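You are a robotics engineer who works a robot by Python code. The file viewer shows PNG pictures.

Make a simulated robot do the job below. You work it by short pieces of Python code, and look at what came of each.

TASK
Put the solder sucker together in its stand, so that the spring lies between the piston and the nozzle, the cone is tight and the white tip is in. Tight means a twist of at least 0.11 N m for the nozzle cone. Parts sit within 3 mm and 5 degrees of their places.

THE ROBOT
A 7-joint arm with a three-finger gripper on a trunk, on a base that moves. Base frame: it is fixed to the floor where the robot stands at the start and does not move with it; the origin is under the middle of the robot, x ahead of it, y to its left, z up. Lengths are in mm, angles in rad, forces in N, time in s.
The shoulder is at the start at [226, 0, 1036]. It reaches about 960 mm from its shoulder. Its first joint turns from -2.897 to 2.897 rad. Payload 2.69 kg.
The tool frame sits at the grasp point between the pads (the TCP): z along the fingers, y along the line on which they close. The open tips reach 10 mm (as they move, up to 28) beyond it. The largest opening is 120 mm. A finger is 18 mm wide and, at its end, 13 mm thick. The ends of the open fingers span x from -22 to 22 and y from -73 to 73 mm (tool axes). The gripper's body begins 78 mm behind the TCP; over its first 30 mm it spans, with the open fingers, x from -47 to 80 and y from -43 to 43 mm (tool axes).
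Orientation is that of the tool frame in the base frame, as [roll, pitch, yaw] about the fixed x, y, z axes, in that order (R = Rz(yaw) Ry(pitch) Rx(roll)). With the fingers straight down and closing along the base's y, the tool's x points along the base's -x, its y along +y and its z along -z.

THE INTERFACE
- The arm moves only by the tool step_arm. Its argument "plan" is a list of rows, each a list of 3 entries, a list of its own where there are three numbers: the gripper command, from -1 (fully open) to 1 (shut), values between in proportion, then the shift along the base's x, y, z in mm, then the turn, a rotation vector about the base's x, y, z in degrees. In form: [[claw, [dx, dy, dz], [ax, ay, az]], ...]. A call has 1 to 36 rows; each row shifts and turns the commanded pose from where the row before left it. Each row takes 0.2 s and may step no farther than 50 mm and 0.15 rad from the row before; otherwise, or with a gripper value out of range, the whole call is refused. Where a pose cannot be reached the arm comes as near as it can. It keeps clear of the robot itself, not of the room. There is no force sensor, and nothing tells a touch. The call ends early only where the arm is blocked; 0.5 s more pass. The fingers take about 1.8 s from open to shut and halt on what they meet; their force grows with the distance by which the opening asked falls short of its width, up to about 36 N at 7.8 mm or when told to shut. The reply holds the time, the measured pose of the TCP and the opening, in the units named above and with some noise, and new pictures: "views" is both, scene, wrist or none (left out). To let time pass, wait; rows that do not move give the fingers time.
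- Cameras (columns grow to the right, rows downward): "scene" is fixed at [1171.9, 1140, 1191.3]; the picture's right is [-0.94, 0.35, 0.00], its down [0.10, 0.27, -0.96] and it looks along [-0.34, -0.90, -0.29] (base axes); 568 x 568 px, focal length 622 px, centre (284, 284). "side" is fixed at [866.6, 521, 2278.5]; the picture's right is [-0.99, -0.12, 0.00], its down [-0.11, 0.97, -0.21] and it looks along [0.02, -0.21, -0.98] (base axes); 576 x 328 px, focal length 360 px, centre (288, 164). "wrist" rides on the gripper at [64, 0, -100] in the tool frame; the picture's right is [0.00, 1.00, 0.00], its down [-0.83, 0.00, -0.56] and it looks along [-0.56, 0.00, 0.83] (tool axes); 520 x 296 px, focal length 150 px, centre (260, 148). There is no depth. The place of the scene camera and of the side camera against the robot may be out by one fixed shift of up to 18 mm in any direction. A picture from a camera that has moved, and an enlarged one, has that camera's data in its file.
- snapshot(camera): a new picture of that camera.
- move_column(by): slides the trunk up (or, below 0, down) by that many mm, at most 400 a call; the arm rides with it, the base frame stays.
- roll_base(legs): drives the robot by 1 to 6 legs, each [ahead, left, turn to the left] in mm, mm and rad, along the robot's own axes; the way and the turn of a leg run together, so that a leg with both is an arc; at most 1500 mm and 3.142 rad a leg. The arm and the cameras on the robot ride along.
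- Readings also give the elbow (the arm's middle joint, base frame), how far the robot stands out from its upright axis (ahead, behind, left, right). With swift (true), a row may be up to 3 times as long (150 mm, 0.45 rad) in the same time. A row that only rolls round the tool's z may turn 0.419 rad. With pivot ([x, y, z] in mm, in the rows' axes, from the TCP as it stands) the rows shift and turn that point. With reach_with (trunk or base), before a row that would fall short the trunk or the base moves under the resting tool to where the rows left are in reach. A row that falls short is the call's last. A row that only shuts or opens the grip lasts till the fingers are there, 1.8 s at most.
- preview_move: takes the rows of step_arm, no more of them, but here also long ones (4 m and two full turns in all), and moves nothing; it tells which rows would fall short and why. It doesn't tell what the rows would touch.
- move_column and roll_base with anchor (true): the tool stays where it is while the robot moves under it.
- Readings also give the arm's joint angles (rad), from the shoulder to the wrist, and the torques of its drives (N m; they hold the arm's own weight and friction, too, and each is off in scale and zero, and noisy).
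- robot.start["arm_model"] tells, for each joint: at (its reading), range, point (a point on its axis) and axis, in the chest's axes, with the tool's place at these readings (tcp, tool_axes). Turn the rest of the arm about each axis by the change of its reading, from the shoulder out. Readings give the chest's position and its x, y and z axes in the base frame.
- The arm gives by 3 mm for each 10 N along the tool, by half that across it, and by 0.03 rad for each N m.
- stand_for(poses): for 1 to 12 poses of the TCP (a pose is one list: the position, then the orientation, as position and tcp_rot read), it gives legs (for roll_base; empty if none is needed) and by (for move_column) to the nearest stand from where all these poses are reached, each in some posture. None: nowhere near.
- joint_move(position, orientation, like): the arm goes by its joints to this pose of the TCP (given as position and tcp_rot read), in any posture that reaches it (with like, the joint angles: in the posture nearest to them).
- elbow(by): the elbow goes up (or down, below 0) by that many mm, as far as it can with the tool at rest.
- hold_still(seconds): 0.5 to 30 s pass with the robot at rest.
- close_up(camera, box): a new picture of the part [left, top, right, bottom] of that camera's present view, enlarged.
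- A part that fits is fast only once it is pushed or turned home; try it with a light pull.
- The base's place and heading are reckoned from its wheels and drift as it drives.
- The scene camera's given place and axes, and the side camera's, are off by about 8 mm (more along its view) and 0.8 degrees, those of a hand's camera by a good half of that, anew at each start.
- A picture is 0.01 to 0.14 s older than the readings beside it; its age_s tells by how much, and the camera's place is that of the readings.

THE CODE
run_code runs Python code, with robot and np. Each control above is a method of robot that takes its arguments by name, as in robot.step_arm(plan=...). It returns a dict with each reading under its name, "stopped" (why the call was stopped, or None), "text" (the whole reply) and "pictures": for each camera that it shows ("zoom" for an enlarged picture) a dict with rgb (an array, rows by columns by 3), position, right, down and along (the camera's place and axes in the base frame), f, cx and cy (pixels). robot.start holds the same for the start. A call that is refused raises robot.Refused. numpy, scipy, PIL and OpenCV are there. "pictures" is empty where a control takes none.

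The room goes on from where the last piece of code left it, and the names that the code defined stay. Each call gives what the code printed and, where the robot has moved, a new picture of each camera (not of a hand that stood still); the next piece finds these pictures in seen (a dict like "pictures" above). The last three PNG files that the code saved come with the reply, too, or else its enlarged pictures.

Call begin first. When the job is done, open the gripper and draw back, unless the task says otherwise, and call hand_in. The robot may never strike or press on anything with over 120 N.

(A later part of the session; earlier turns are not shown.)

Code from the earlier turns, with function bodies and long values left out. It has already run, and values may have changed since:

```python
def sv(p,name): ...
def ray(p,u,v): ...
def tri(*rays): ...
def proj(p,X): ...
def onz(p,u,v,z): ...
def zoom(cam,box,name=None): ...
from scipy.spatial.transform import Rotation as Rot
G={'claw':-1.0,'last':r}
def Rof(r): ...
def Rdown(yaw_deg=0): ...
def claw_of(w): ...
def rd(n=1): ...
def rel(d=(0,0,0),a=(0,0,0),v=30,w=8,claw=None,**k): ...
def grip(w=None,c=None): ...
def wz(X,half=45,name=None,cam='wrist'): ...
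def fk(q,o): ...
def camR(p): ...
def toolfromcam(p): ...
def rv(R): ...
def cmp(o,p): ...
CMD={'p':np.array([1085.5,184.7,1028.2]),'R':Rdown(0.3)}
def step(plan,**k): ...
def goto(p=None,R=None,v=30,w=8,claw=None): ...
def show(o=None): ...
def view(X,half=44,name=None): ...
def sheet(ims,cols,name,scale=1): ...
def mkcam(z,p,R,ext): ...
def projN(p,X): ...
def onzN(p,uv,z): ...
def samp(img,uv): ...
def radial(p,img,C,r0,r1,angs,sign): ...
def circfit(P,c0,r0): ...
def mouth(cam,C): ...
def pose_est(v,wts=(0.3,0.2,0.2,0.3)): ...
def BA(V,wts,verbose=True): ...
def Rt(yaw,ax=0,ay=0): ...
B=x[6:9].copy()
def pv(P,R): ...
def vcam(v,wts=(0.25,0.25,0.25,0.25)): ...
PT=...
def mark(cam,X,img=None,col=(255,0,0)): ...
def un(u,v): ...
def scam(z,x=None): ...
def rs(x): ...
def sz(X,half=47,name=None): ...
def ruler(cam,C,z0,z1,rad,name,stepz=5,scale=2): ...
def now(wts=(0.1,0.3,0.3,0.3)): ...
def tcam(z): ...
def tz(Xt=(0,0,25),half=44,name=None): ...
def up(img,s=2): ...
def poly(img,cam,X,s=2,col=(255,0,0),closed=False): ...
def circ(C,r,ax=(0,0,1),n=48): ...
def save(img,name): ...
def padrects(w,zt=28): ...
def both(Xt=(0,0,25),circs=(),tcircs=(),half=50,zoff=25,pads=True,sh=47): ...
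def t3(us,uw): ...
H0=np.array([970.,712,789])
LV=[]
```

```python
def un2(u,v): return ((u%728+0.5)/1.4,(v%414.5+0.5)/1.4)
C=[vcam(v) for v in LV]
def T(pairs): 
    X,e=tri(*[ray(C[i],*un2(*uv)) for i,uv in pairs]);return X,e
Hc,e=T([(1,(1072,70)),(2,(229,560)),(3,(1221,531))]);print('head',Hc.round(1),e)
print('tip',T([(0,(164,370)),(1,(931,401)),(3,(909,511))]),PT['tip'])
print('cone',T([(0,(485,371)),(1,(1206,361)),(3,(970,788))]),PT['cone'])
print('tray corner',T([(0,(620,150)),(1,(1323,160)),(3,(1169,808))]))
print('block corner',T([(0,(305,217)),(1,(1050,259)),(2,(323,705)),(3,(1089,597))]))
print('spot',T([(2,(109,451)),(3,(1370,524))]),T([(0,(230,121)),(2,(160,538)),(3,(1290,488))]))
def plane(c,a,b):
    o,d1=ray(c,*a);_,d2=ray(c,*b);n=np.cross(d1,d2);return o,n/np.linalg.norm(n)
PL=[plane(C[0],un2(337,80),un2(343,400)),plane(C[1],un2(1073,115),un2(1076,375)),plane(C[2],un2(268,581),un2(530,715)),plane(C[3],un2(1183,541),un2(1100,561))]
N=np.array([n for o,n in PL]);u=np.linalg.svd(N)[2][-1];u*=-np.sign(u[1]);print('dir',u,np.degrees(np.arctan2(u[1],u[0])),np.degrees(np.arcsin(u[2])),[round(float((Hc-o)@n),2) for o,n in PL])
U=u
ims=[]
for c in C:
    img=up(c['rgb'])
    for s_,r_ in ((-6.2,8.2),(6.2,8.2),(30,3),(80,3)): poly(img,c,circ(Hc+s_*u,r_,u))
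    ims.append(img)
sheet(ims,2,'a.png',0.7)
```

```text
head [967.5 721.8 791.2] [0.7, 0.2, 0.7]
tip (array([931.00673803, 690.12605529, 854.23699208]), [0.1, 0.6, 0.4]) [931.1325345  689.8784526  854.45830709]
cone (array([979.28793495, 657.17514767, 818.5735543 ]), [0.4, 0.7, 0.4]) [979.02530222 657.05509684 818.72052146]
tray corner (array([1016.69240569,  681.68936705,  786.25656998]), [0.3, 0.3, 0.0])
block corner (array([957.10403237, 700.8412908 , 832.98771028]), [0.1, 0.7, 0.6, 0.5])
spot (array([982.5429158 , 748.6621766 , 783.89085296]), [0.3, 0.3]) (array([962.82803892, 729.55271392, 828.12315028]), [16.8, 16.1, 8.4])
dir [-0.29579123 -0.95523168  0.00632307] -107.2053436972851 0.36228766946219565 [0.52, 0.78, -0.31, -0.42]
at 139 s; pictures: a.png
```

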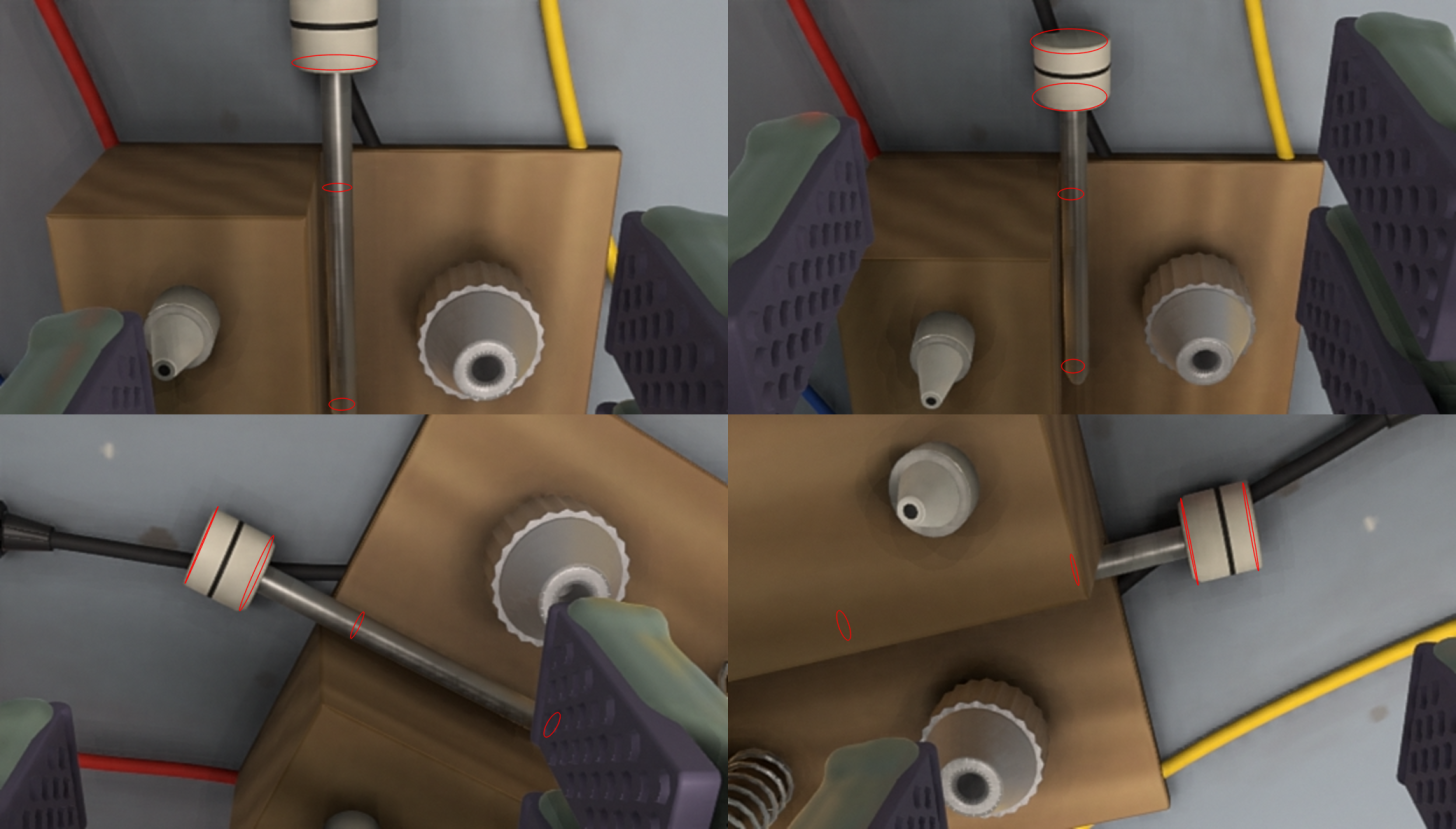

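```python
Rg=Rdown(-107.2)
Pg=Hc-Rg@np.array([-6.5,0,0]);print(Pg)
goto([Pg[0],Pg[1],905],Rg);print(grip(32))
p,R=now();rel([Pg[0]-p[0],Pg[1]-p[1],0])
goto([CMD['p'][0],CMD['p'][1],850],v=12);show()
def wlook(name='b.png',Xt=(0,0,28),half=55,world=(),tool=()):
    p,R=now();w=G['last']['opening']/2;c2=tz(Xt,half);im2=up(c2['rgb'])
    for q in padrects(w,28): poly(im2,c2,q[1:3])
    for X in world: poly(im2,c2,(X-p)@R,col=(0,255,0))
    for X in tool: poly(im2,c2,X,col=(255,0,255))
    if name: save(im2,name)
    G['wc']=c2;G['pR']=(p,R);print('pose',p.round(2),rv(R));return im2
HW=[circ(Hc+s_*U,8.2,U) for s_ in (-6.2,6.2)]
wlook('a.png',world=HW,Xt=(0,0,45));W1=(G['wc'],G['pR'])
goto([CMD['p'][0],CMD['p'][1],820],v=6);show()
wlook('b.png',world=HW);W2=(G['wc'],G['pR'])
```

```text
[969.44603023 727.9985403  791.17780014]
31.8
t 145.0 cmd [968.  727.3 850. ] [   0.    -0.  -107.2] read-cmd [2.6 1.  0.3] fk-cmd [2.1 0.5 1.3] drot [-0.2  -0.27 -0.09] open 31.8 q6,7 [1.539, 0.55] tq [0.76, 15.76, 11.29, -0.54, -0.11, -0.04, 0.02]
pose [969.93 728.33 850.57] [   0.16   -0.3  -107.2 ]
t 146.5 cmd [968.  727.3 820. ] [   0.    -0.  -107.2] read-cmd [2.3 1.8 0.6] fk-cmd [1.9 0.8 0.8] drot [-0.2  -0.27 -0.09] open 31.8 q6,7 [1.499, 0.557] tq [1.44, 16.09, 11.86, 0.22, -0.11, -0.01, 0.0]
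pose [969.91 728.32 820.86] [   0.17   -0.27 -107.23]
at 147 s; pictures: scene, wrist, side, a.png, b.png
```

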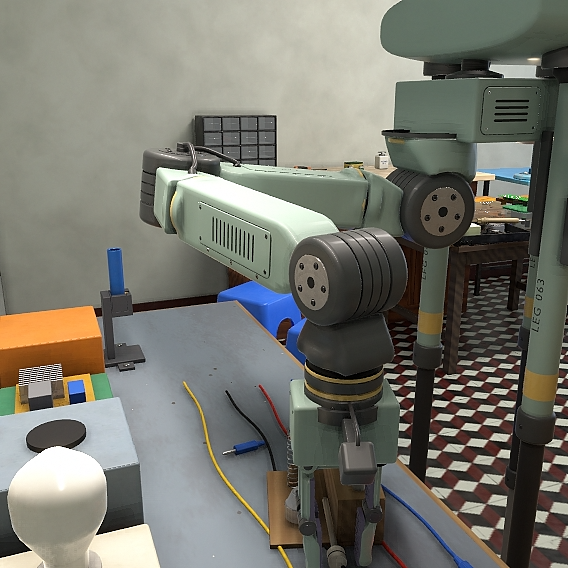

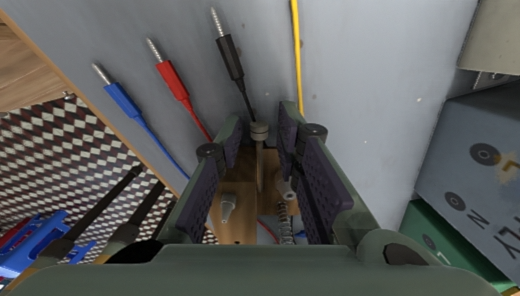

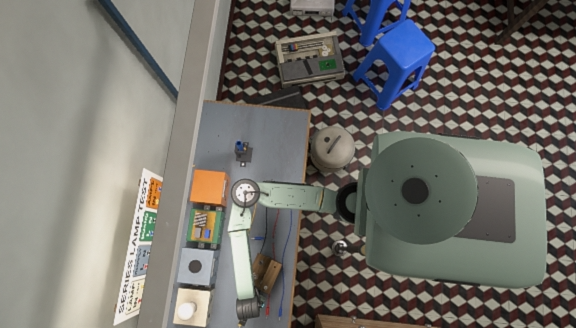

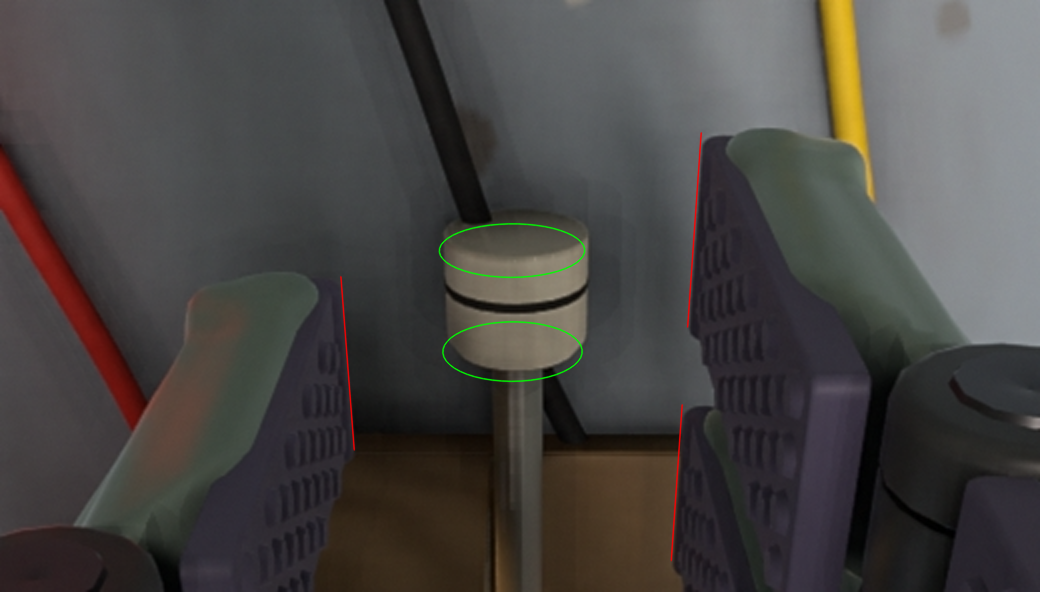

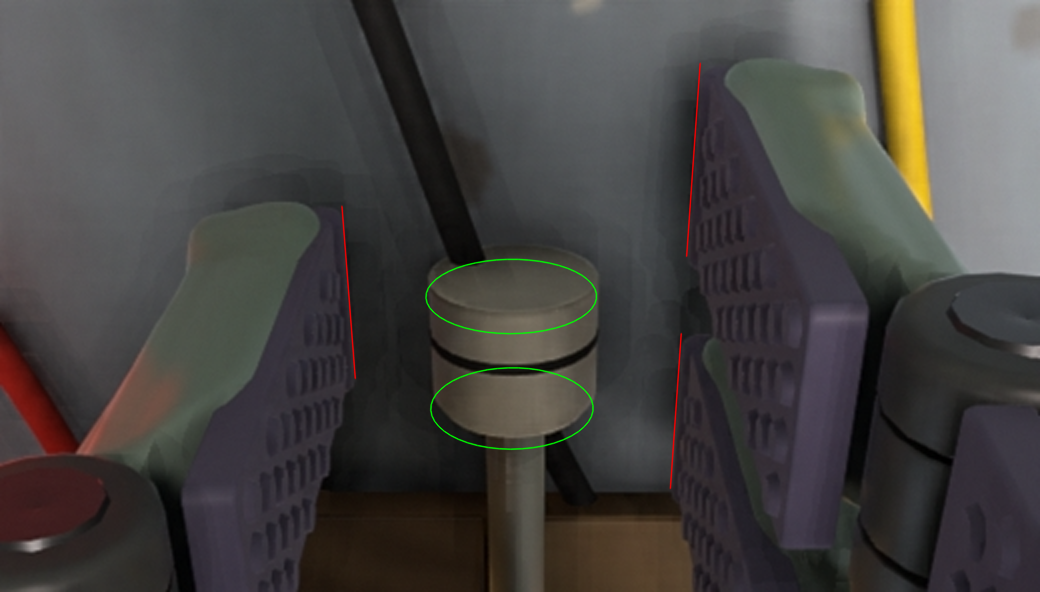

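```python
def wray(W,u,v):
    c,(p,R)=W;o,d=ray(c,u/2+.25,v/2+.25);return p+R@o,R@d
rs_=[ray(C[i],*un2(*uv)) for i,uv in [(1,(1072,70)),(2,(229,560)),(3,(1221,531))]]
print(tri(*rs_,wray(W1,516,290),wray(W2,514,341)))
print('white spot',tri(ray(C[2],*un2(109,451)),ray(C[3],*un2(1370,524)),wray(W2,585,3)))
p,R=now()
c=sz(Hc,47);img=up(c['rgb'])
for X in HW: poly(img,c,X,col=(0,255,0))
for q in padrects(G['last']['opening']/2,28): poly(img,c,p+q@R.T)
save(img,'a.png')
c=tz((0,0,20),130);save(up(c['rgb']),'b.png')
```

```text
(array([967.68565071, 721.84393776, 789.81703866]), [1.0, 0.7, 0.5, 0.7, 0.3])
white spot (array([982.84379882, 749.03685505, 782.19616634]), [0.8, 0.2, 0.6])
at 147 s; pictures: scene, wrist, side, a.png, b.png
```

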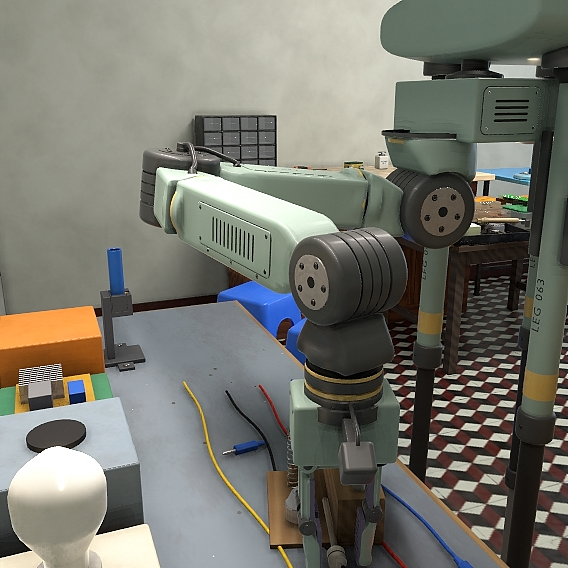

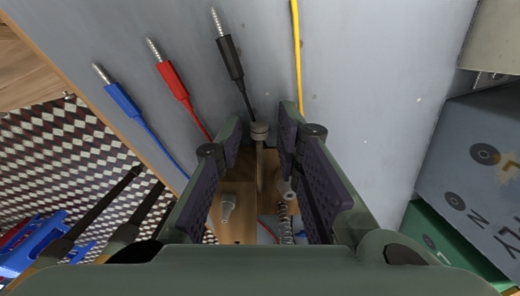

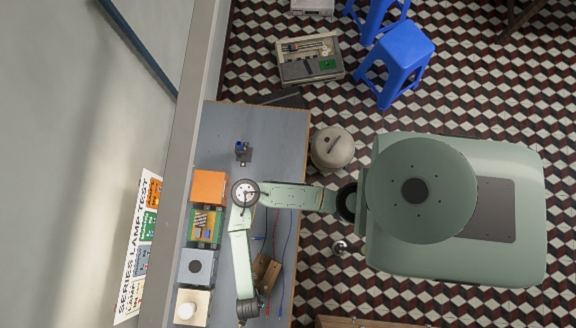

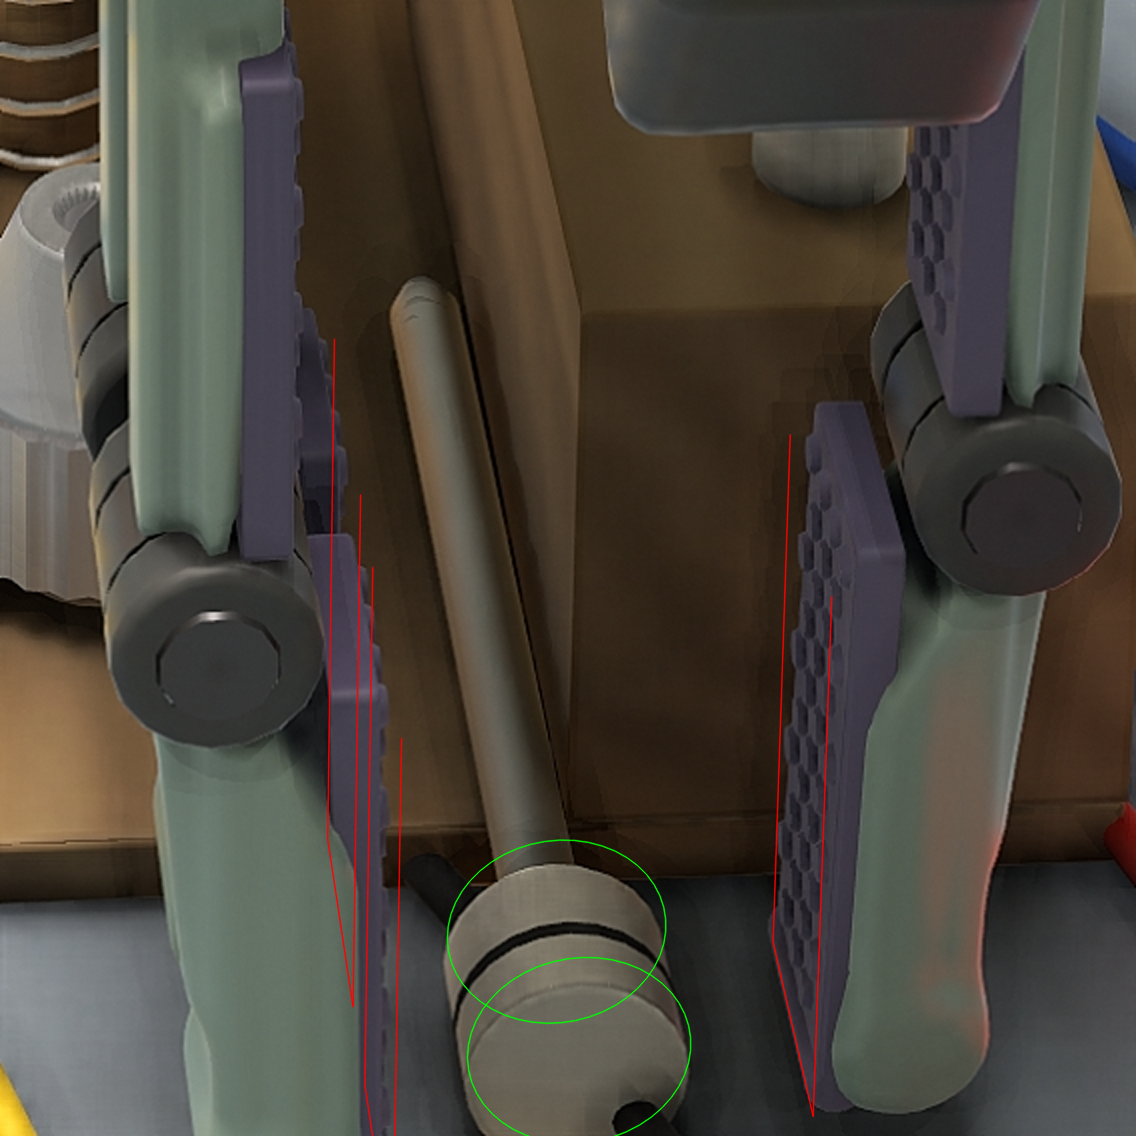

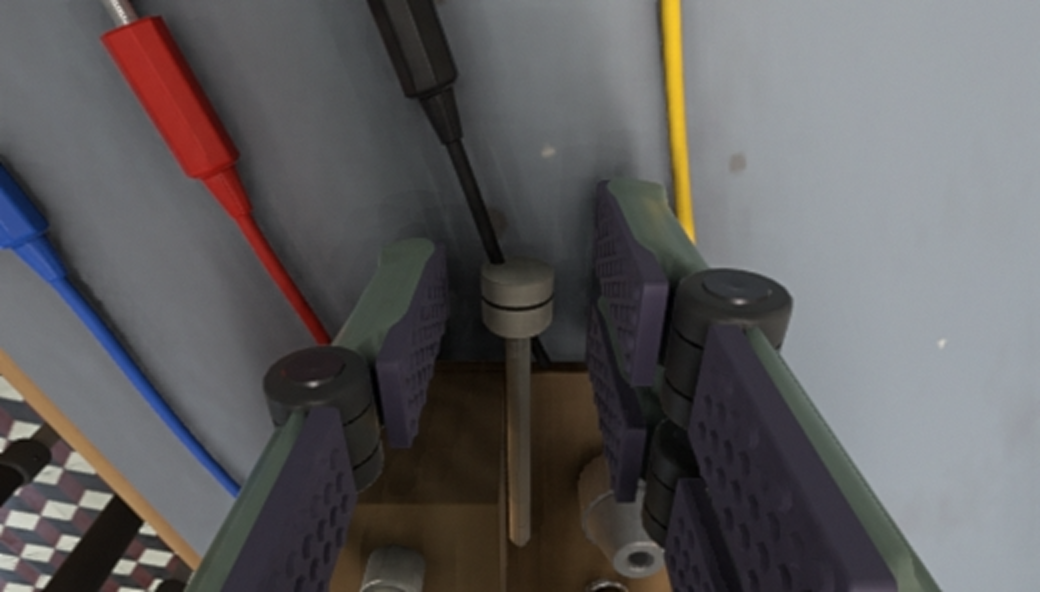

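```python
Hc=np.array([967.7,721.9,789.1]);HW=[circ(Hc+s_*U,8.2,U) for s_ in (-6.2,6.2)]
rel([0,0,-7],v=3);show();rel([0,0,-3.8],v=2);show()
print(grip(22));print(grip(8));show()
wlook('b.png',world=HW,half=50)
p,R=G['pR']
c=sz(Hc,47);img=up(c['rgb'])
for X in HW: poly(img,c,X,col=(0,255,0))
save(img,'a.png')
```

```text
t 148.2 cmd [968.  727.3 813. ] [   0.    -0.  -107.2] read-cmd [2.8 1.6 1. ] fk-cmd [ 2.7 -0.1  0.3] drot [-0.2  -0.27 -0.09] open 31.8 q6,7 [1.491, 0.559] tq [1.4, 15.9, 11.43, 0.25, -0.18, -0.01, 0.01]
t 148.8 cmd [968.  727.3 809.2] [   0.    -0.  -107.2] read-cmd [1.  1.3 0.7] fk-cmd [1.  0.7 1. ] drot [-0.2  -0.27 -0.09] open 31.8 q6,7 [1.485, 0.562] tq [1.32, 15.83, 11.6, 0.24, -0.18, -0.02, 0.0]
21.4
16.2
t 150.6 cmd [968.  727.3 809.2] [   0.    -0.  -107.2] read-cmd [1.3 1.1 0.7] fk-cmd [1.  0.7 1. ] drot [-0.2  -0.27 -0.09] open 16.2 q6,7 [1.485, 0.56] tq [1.09, 15.92, 11.34, -0.22, -0.1, 0.04, -0.04]
pose [969.14 728.28 810.06] [   0.18   -0.33 -107.18]
at 151 s; pictures: scene, wrist, side, b.png, a.png
```

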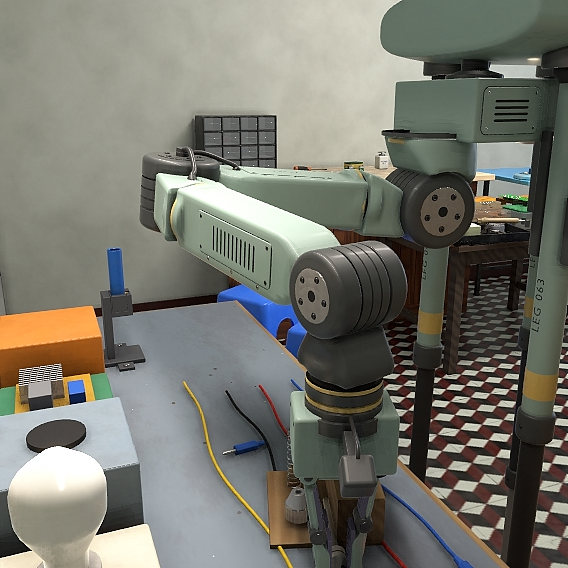

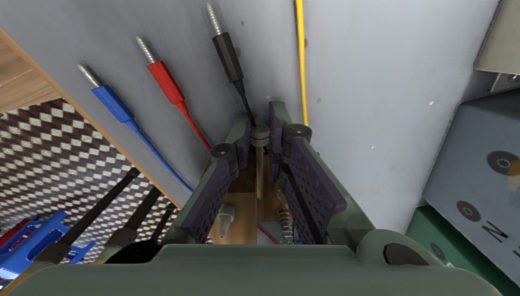

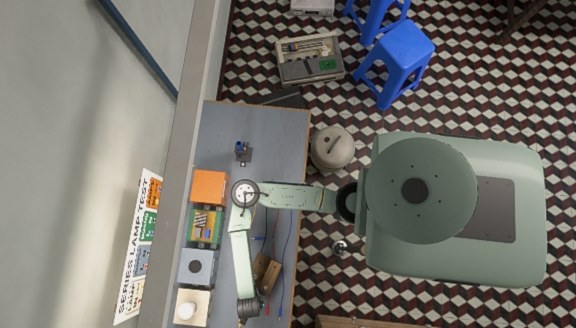

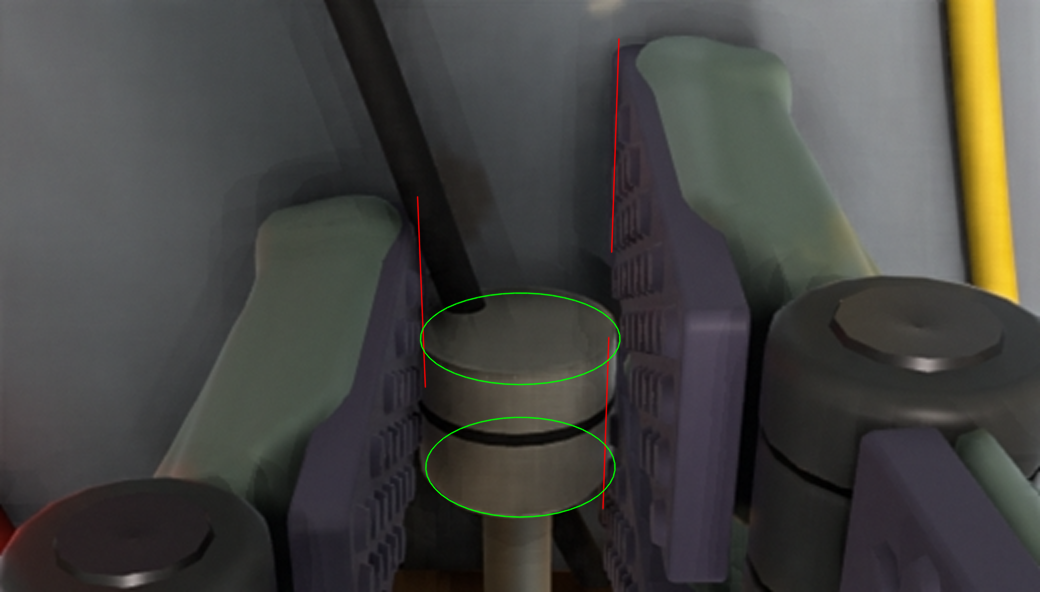

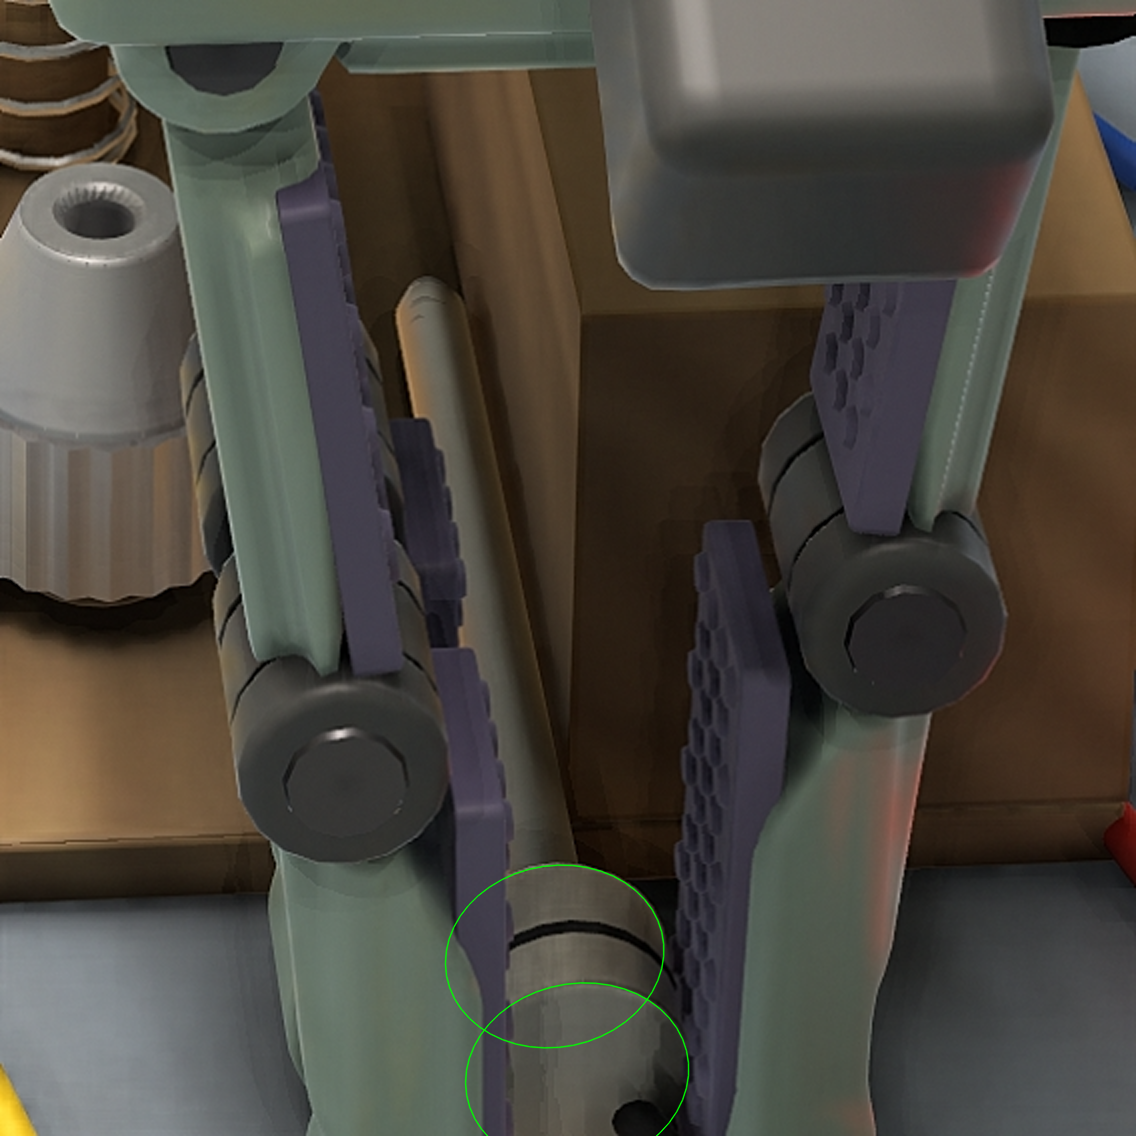

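```python
ims=[tz((-25,0,22),60)['rgb']]
rel(np.array([0,0,8])+Rg@np.array([0,2,0]),v=2);show();ims.append(tz((-25,0,22),60)['rgb'])
for i in range(2):
    G['last']=robot.hold_still(seconds=5);show();ims.append(tz((-25,0,22),60)['rgb'])
sheet(ims,2,'a.png',1.2)
c=sz(Hc+U*30,47,'b.png')
```

```text
t 152.2 cmd [969.9 726.7 817.2] [   0.    -0.  -107.2] read-cmd [2.  1.4 0. ] fk-cmd [1.4 1.1 1. ] drot [-0.15 -0.29 -0.09] open 16.2 q6,7 [1.494, 0.553] tq [1.23, 16.51, 11.68, -0.68, 0.0, 0.11, -0.05]
t 157.2 cmd [969.9 726.7 817.2] [   0.    -0.  -107.2] read-cmd [ 2.1  1.3 -0.3] fk-cmd [1.5 0.6 1. ] drot [-0.2  -0.27 -0.09] open 16.2 q6,7 [1.496, 0.553] tq [1.02, 15.92, 11.38, -0.18, -0.12, 0.08, -0.03]
t 162.2 cmd [969.9 726.7 817.2] [   0.    -0.  -107.2] read-cmd [ 2.1  1.3 -0.3] fk-cmd [1.5 0.6 1. ] drot [-0.2  -0.27 -0.09] open 16.2 q6,7 [1.496, 0.553] tq [0.85, 15.7, 11.44, -0.23, -0.09, -0.01, -0.03]
at 162 s; pictures: scene, wrist, side, a.png, b.png
```

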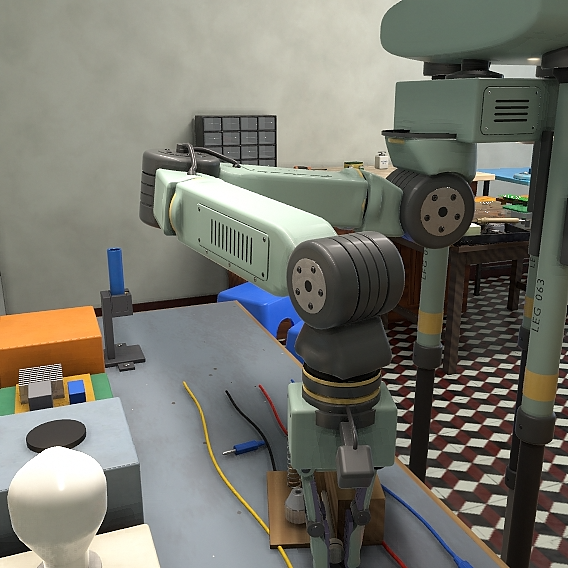

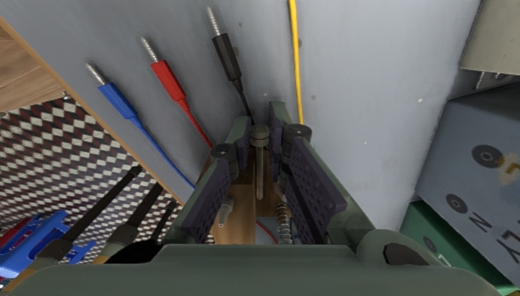

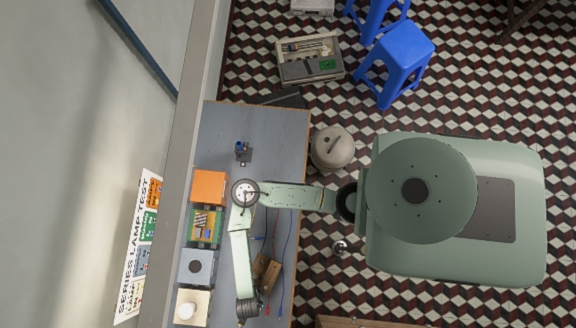

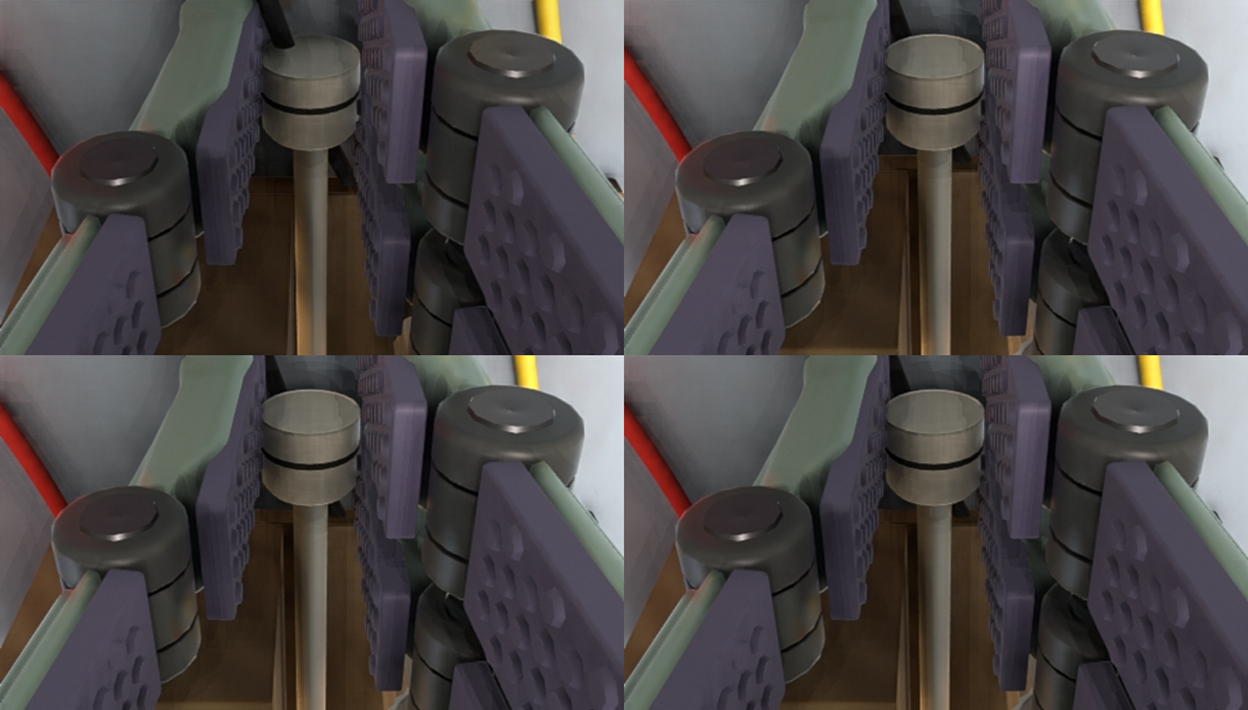

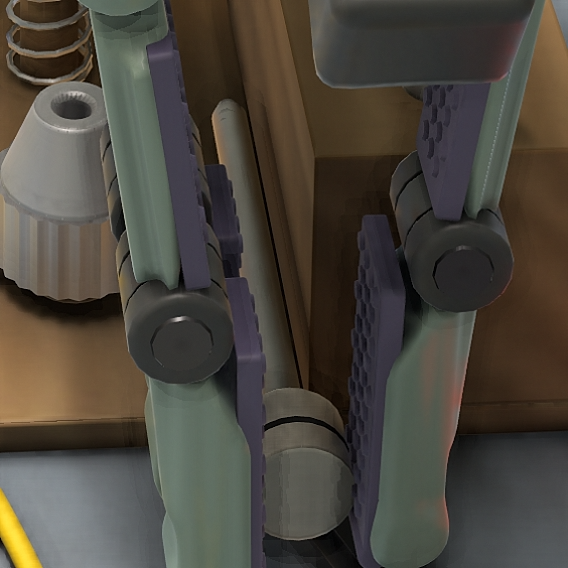

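```python
hT=np.array([-6.2,0,21.])
def Rside(az,tilt=90):  # tool x azimuth az when tilt=0 (fingers down); at tilt 90 fingers point to az, tool x up
    R=Rdown(az-180);return Rot.from_rotvec(R[:,1]*np.radians(tilt)).as_matrix()@R
print(Rside(72.8).round(2))
def rows(way,v=10,w=4,pt=None):
    pt=np.zeros(3) if pt is None else np.array(pt,float)
    P,R=CMD['p'].copy(),CMD['R'].copy();out=[]
    for H,R1 in way:
        H0=P+R@pt;R0=R.copy();a=Rot.from_matrix(R1@R0.T).as_rotvec(degrees=True)
        n=int(max(1,np.ceil(np.linalg.norm(np.array(H)-H0)/v),np.ceil(np.linalg.norm(a)/w)))
        for i in range(1,n+1):
            Ri=Rot.from_rotvec(a*i/n,degrees=True).as_matrix()@R0;Pi=H0+(np.array(H)-H0)*i/n-Ri@pt
            out.append([G['claw'],(Pi-P).tolist(),(a/n).tolist()]);P,R=Pi,Ri
    return out
for az in (72.8,90,105,120):
    way=[([990,790,800],Rside(72.8,0)),([990,790,860],Rside(72.8,0)),([990,790,930],Rside(az,90)),([960,720,955],Rside(az,90)),([906.6,612.3,955],Rside(az,90)),([906.6,612.3,872],Rside(az,90))]
    pl=rows(way,45,8,hT);print(az,len(pl),robot.preview_move(plan=pl[:36])['text'])
print(G['last']['joint angles'],G['last']['elbow'])
```

```text
[[ 0.    0.96  0.3 ]
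 [ 0.   -0.3   0.96]
 [ 1.    0.   -0.  ]]
72.8 23 would fall short: row 18, 19, 20, 21 (row 18: joint 4 at its end (1 is at the shoulder); short by 23.0 mm and 0.0 rad; the last pose is in reach with the trunk moved by -400.0 mm; with reach_with the robot looks for a place from which the rows are in reach)
90 23 would fall short: row 21 (row 21: joint 4 at its end (1 is at the shoulder); short by 40.0 mm and 0.0 rad; another posture of the arm reaches the last pose; with reach_with the robot looks for a place from which the rows are in reach)
105 23 every row is in reach
120 24 every row is in reach
[0.091, 1.693, -1.611, 1.915, -1.473, 1.496, 0.553] [1024.9, 371.5, 1077.3]
at 162 s; pictures: scene, wrist, side
```

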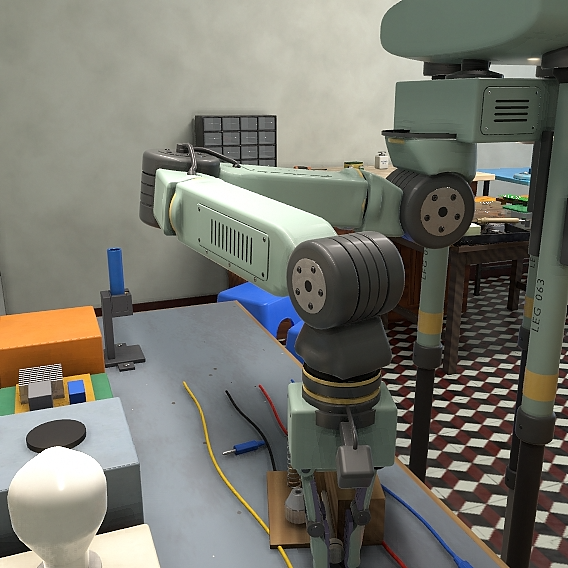

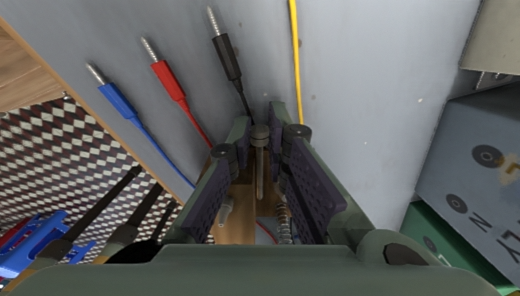

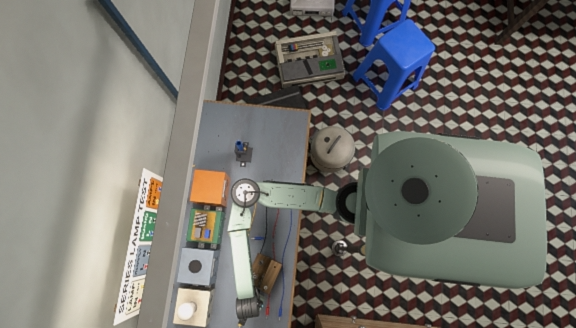

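```python
def run(way,pt=None,v=10,w=4,chunk=6,minopen=None,ims=None,Xt=(-25,0,22)):
    pl=rows(way,v,w,pt)
    for i in range(0,len(pl),chunk):
        o=step(pl[i:i+chunk]);print(np.round(CMD['p']),'elbow',o['elbow'],'open',o['opening'],'q',o['joint angles'],'trunk',o['trunk travel left (down, up)'])
        if ims is not None: ims.append(tz(Xt,60)['rgb'])
        if minopen and o['opening']<minopen: raise RuntimeError('lost')
        if o['elbow'][2]<900: raise RuntimeError('elbow low')
ims=[]
H=CMD['p']+CMD['R']@hT
run([(H+[0,0,12],CMD['R'].copy()),(H+[0,0,25]-U*75,CMD['R'].copy()),([990,790,865],Rside(72.8,0))],hT,v=8,chunk=10,minopen=14,ims=ims)
run([([990,790,895],Rside(80,45))],hT,v=8,w=3,chunk=8,minopen=14,ims=ims)
sheet(ims,3,'a.png',0.8)
```

```text
[988. 784. 839.] elbow [1021.4, 427.0, 1082.6] open 16.2 q [-0.058, 1.7, -1.585, 1.696, -1.449, 1.545, 0.487] trunk [-613.0, 0.0]
[992. 796. 886.] elbow [1012.7, 434.6, 1103.1] open 16.2 q [-0.093, 1.759, -1.529, 1.625, -1.386, 1.606, 0.459] trunk [-613.0, 0.0]
[990. 788. 902.] elbow [1023.8, 347.2, 1084.8] open 16.2 q [0.162, 1.689, -1.428, 1.957, -1.583, 1.306, 0.499] trunk [-613.0, 0.0]
[988. 780. 914.] elbow [1015.2, 263.5, 1023.5] open 16.2 q [0.394, 1.522, -1.414, 2.201, -1.861, 1.012, 0.49] trunk [-613.0, 0.0]
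at 171 s; pictures: scene, wrist, side, a.png
```

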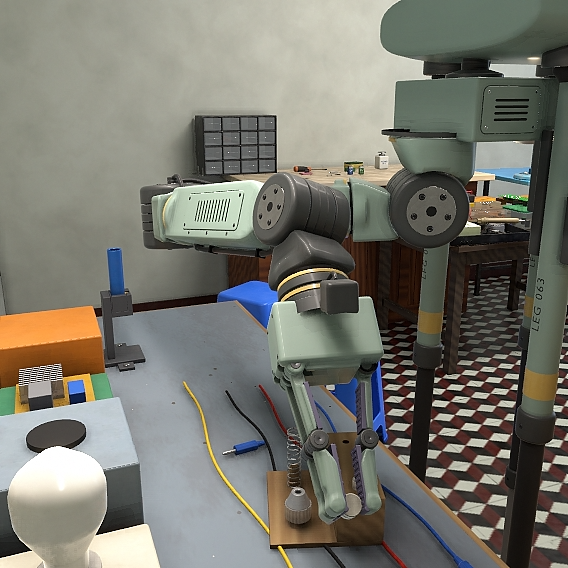

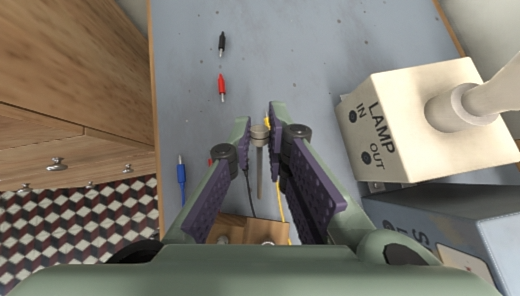

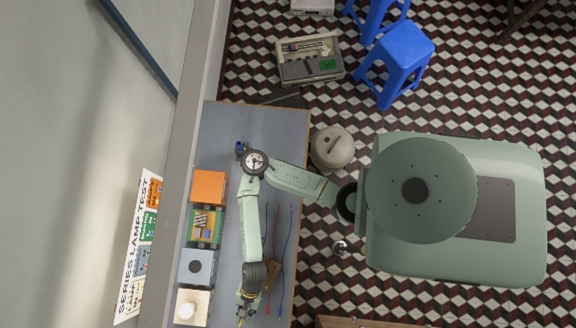

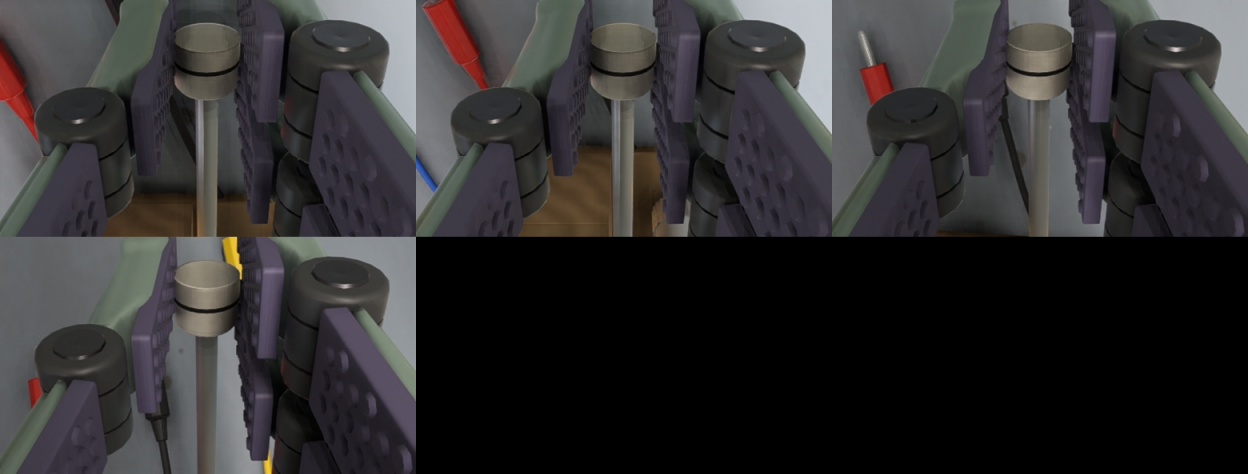

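```python
def segd(P,a,b):
    t=np.clip((P-a)@(b-a)/((b-a)@(b-a)),0,1);return np.linalg.norm(P-a-t*(b-a))
def clear(o=None):
    o=o or G['last'];E=np.array(o['elbow']);W=np.array(o['position'])-Rof(o)[:,2]*235;Sh=np.array(o['chest position'])+[100,0,0]
    return round(min(min(segd(X,E,W),segd(X,Sh,E)) for X in (B,B-[0,0,80]))) 
def elb(by):
    o=robot.elbow(by=by);G['last']=o;print('elbow->',o['elbow'],o['joint angles'],o['stopped'],'clear',clear());show()
def run(way,pt=None,v=10,w=4,chunk=6,minopen=None,ims=None,Xt=(-25,0,22),minclear=120):
    pl=rows(way,v,w,pt)
    for i in range(0,len(pl),chunk):
        o=step(pl[i:i+chunk]);print(np.round(CMD['p']),'elbow',o['elbow'],'clear',clear(),'open',o['opening'],'q',o['joint angles'],'trunk',o['trunk travel left (down, up)'][1])
        if ims is not None: ims.append(tz(Xt,60)['rgb'])
        if minopen and o['opening']<minopen: raise RuntimeError('lost')
        if o['elbow'][2]<930 or clear()<minclear: print('elbow low or near');return False
    return True
elb(100)
ims=[]
ok=run([([990,790,915],Rside(90,68))],hT,v=8,w=3,chunk=3,minopen=14,ims=ims)
```

```text
elbow-> [1002.3, 260.2, 1119.2] [0.417, 1.798, -1.555, 2.199, -1.773, 0.744, 0.579] None clear 201
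t 171.7 cmd [988.2 779.7 914.2] [ 39.04  32.76 -94.24] read-cmd [3.2 1.5 0.3] fk-cmd [ 4.3  0.2 -0.1] drot [-0.09  0.29 -0.03] open 16.2 q6,7 [0.744, 0.579] tq [1.31, 12.72, 11.84, -1.84, -0.39, -0.88, -0.11]
[989. 777. 919.] elbow [998.8, 233.7, 1089.2] clear 169 open 16.2 q [0.489, 1.716, -1.562, 2.239, -1.859, 0.632, 0.524] trunk 0.0
[989. 775. 924.] elbow [991.4, 211.6, 1059.8] clear 146 open 16.2 q [0.55, 1.637, -1.585, 2.248, -1.868, 0.497, 0.401] trunk 0.0
[990. 773. 929.] elbow [985.0, 198.9, 1042.7] clear 137 open 16.2 q [0.595, 1.597, -1.648, 2.238, -1.817, 0.316, 0.241] trunk 0.0
at 175 s; pictures: scene, wrist, side, 395_zoom.png, 397_zoom.png, 399_zoom.png
```

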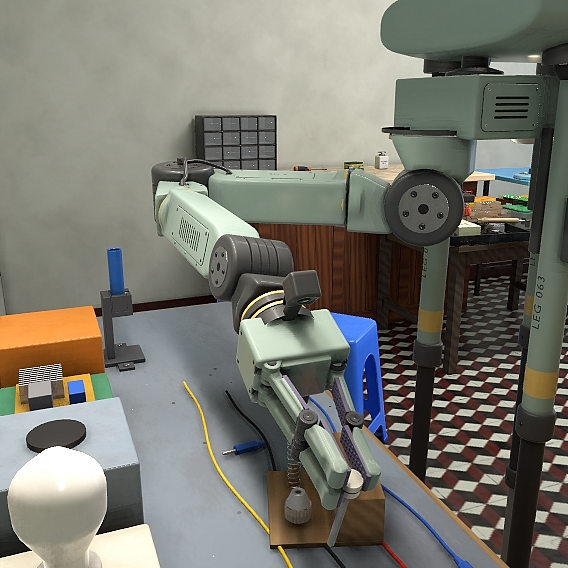

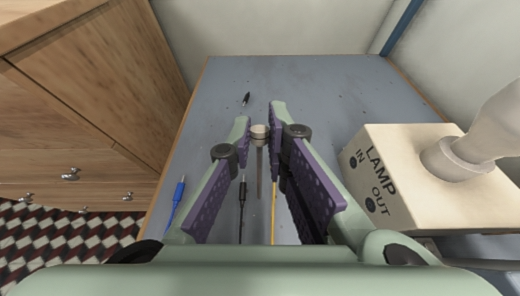

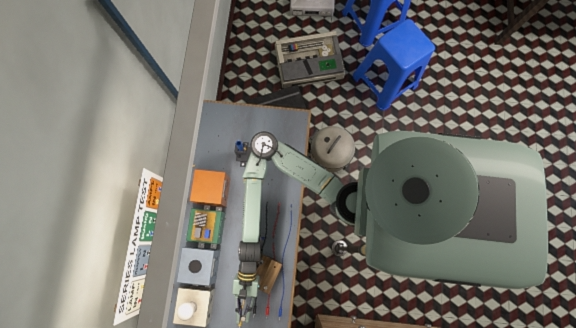

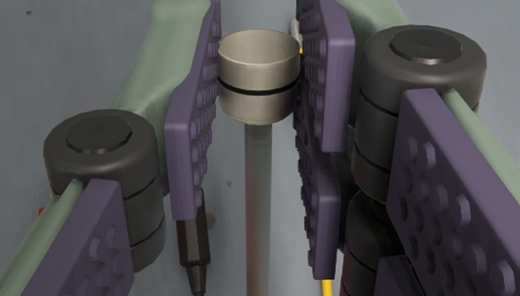

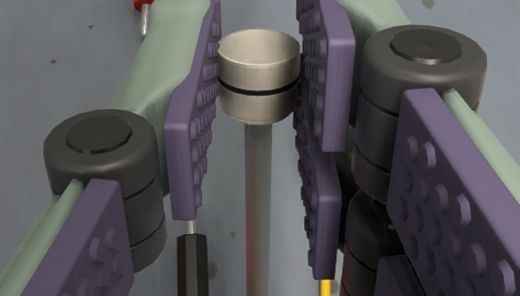

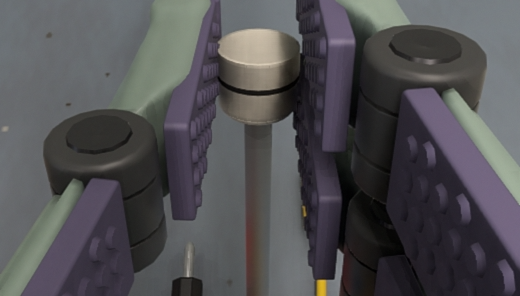

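```python
ims=[]
way=[([975,750,950],Rside(100,68)),([940,680,955],Rside(108,72)),([906.6,612.3,950],Rside(108,90))]
print(robot.preview_move(plan=rows(way,30,8,hT))['text'])
ok=run(way,hT,v=8,w=2.5,chunk=3,minopen=14,ims=ims)
sheet(ims[-4:],2,'a.png',0.8)
```

```text
every row is in reach
[985. 756. 944.] elbow [975.8, 180.5, 1056.6] clear 150 open 16.2 q [0.649, 1.621, -1.618, 2.239, -1.407, 0.314, -0.166] trunk 0.0
[980. 739. 959.] elbow [966.2, 166.1, 1018.2] clear 137 open 16.2 q [0.693, 1.51, -1.513, 2.225, -1.218, 0.501, -0.394] trunk 0.0
[971. 719. 964.] elbow [953.2, 152.6, 995.0] clear 140 open 16.2 q [0.742, 1.44, -1.471, 2.239, -1.134, 0.597, -0.506] trunk 0.0
[962. 698. 966.] elbow [936.3, 142.7, 974.0] clear 148 open 16.2 q [0.799, 1.374, -1.452, 2.262, -1.075, 0.672, -0.597] trunk 0.0
[952. 677. 967.] elbow [922.1, 126.3, 949.2] clear 152 open 16.2 q [0.86, 1.307, -1.436, 2.283, -1.014, 0.749, -0.684] trunk 0.0
[942. 656. 966.] elbow [901.0, 117.4, 925.9] clear 163 open 16.2 q [0.927, 1.241, -1.435, 2.307, -0.967, 0.81, -0.759] trunk 0.0
elbow low or near
at 181 s; pictures: scene, wrist, side, a.png
```

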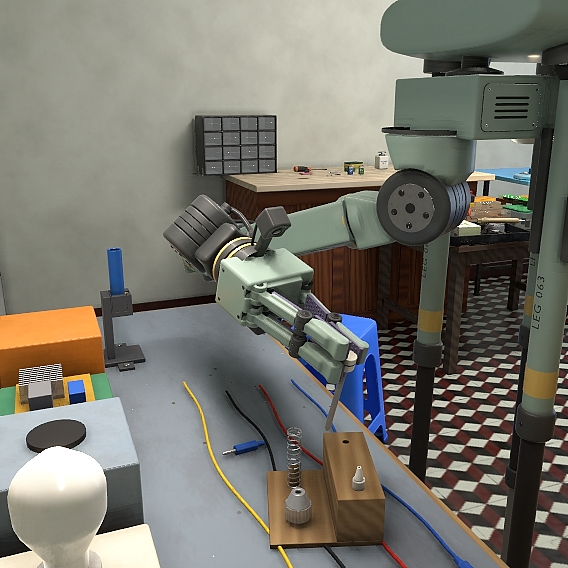

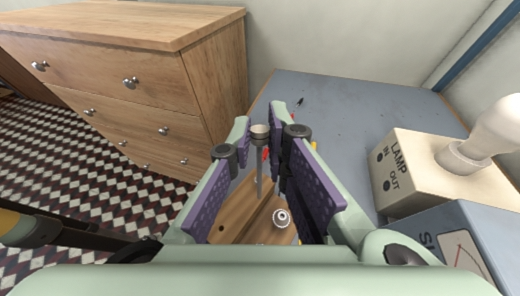

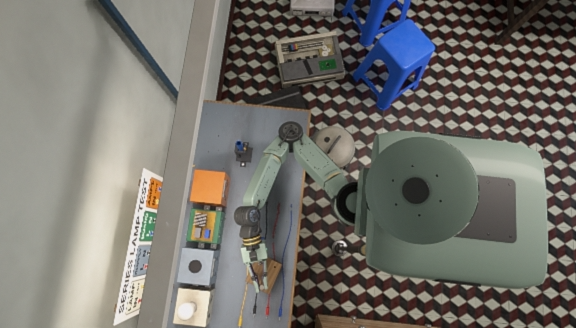

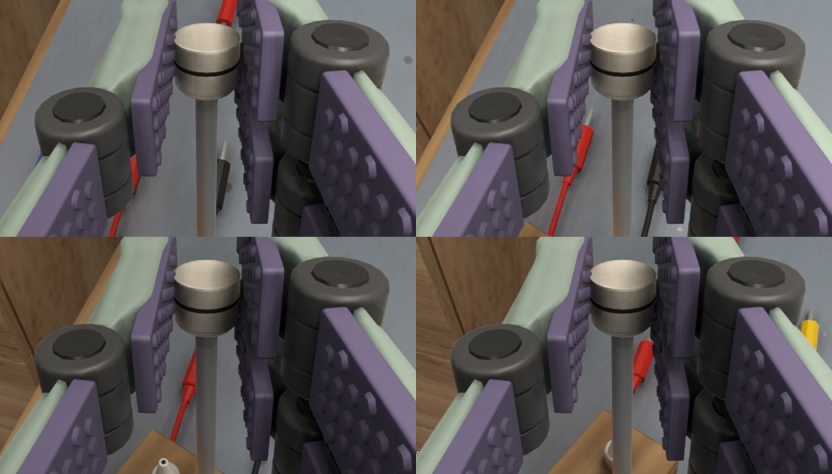

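```python
elb(140)
way=[([906.6,612.3,950],Rside(108,90))]
ok=run(way,hT,v=8,w=2.5,chunk=2,minopen=14)
```

```text
elbow-> [906.0, 97.7, 1068.7] [0.944, 1.674, -1.616, 2.306, -0.337, 0.546, -1.293] None clear 181
t 182.5 cmd [942.4 655.7 966.3] [ 45.99  63.3  -61.26] read-cmd [ 2.3  1.  -0.1] fk-cmd [2.7 0.8 1.8] drot [-0.05 -0.04  0.2 ] open 16.2 q6,7 [0.546, -1.293] tq [0.9, 11.14, 10.97, 0.45, 0.64, -0.28, -0.01]
[936. 641. 964.] elbow [889.3, 82.7, 1039.0] clear 176 open 16.2 q [1.009, 1.595, -1.63, 2.334, -0.34, 0.574, -1.333] trunk 0.0
[929. 627. 962.] elbow [871.9, 70.2, 1010.9] clear 174 open 16.2 q [1.07, 1.517, -1.655, 2.354, -0.342, 0.607, -1.375] trunk 0.0
[923. 613. 960.] elbow [851.4, 61.6, 989.2] clear 178 open 16.2 q [1.131, 1.44, -1.702, 2.368, -0.342, 0.641, -1.438] trunk 0.0
[916. 599. 957.] elbow [829.2, 51.9, 961.8] clear 182 open 16.2 q [1.201, 1.374, -1.728, 2.382, -0.34, 0.686, -1.48] trunk 0.0
[913. 592. 956.] elbow [819.1, 51.6, 952.1] clear 186 open 16.2 q [1.229, 1.342, -1.751, 2.386, -0.339, 0.707, -1.499] trunk 0.0
at 187 s; pictures: scene, wrist, side
```

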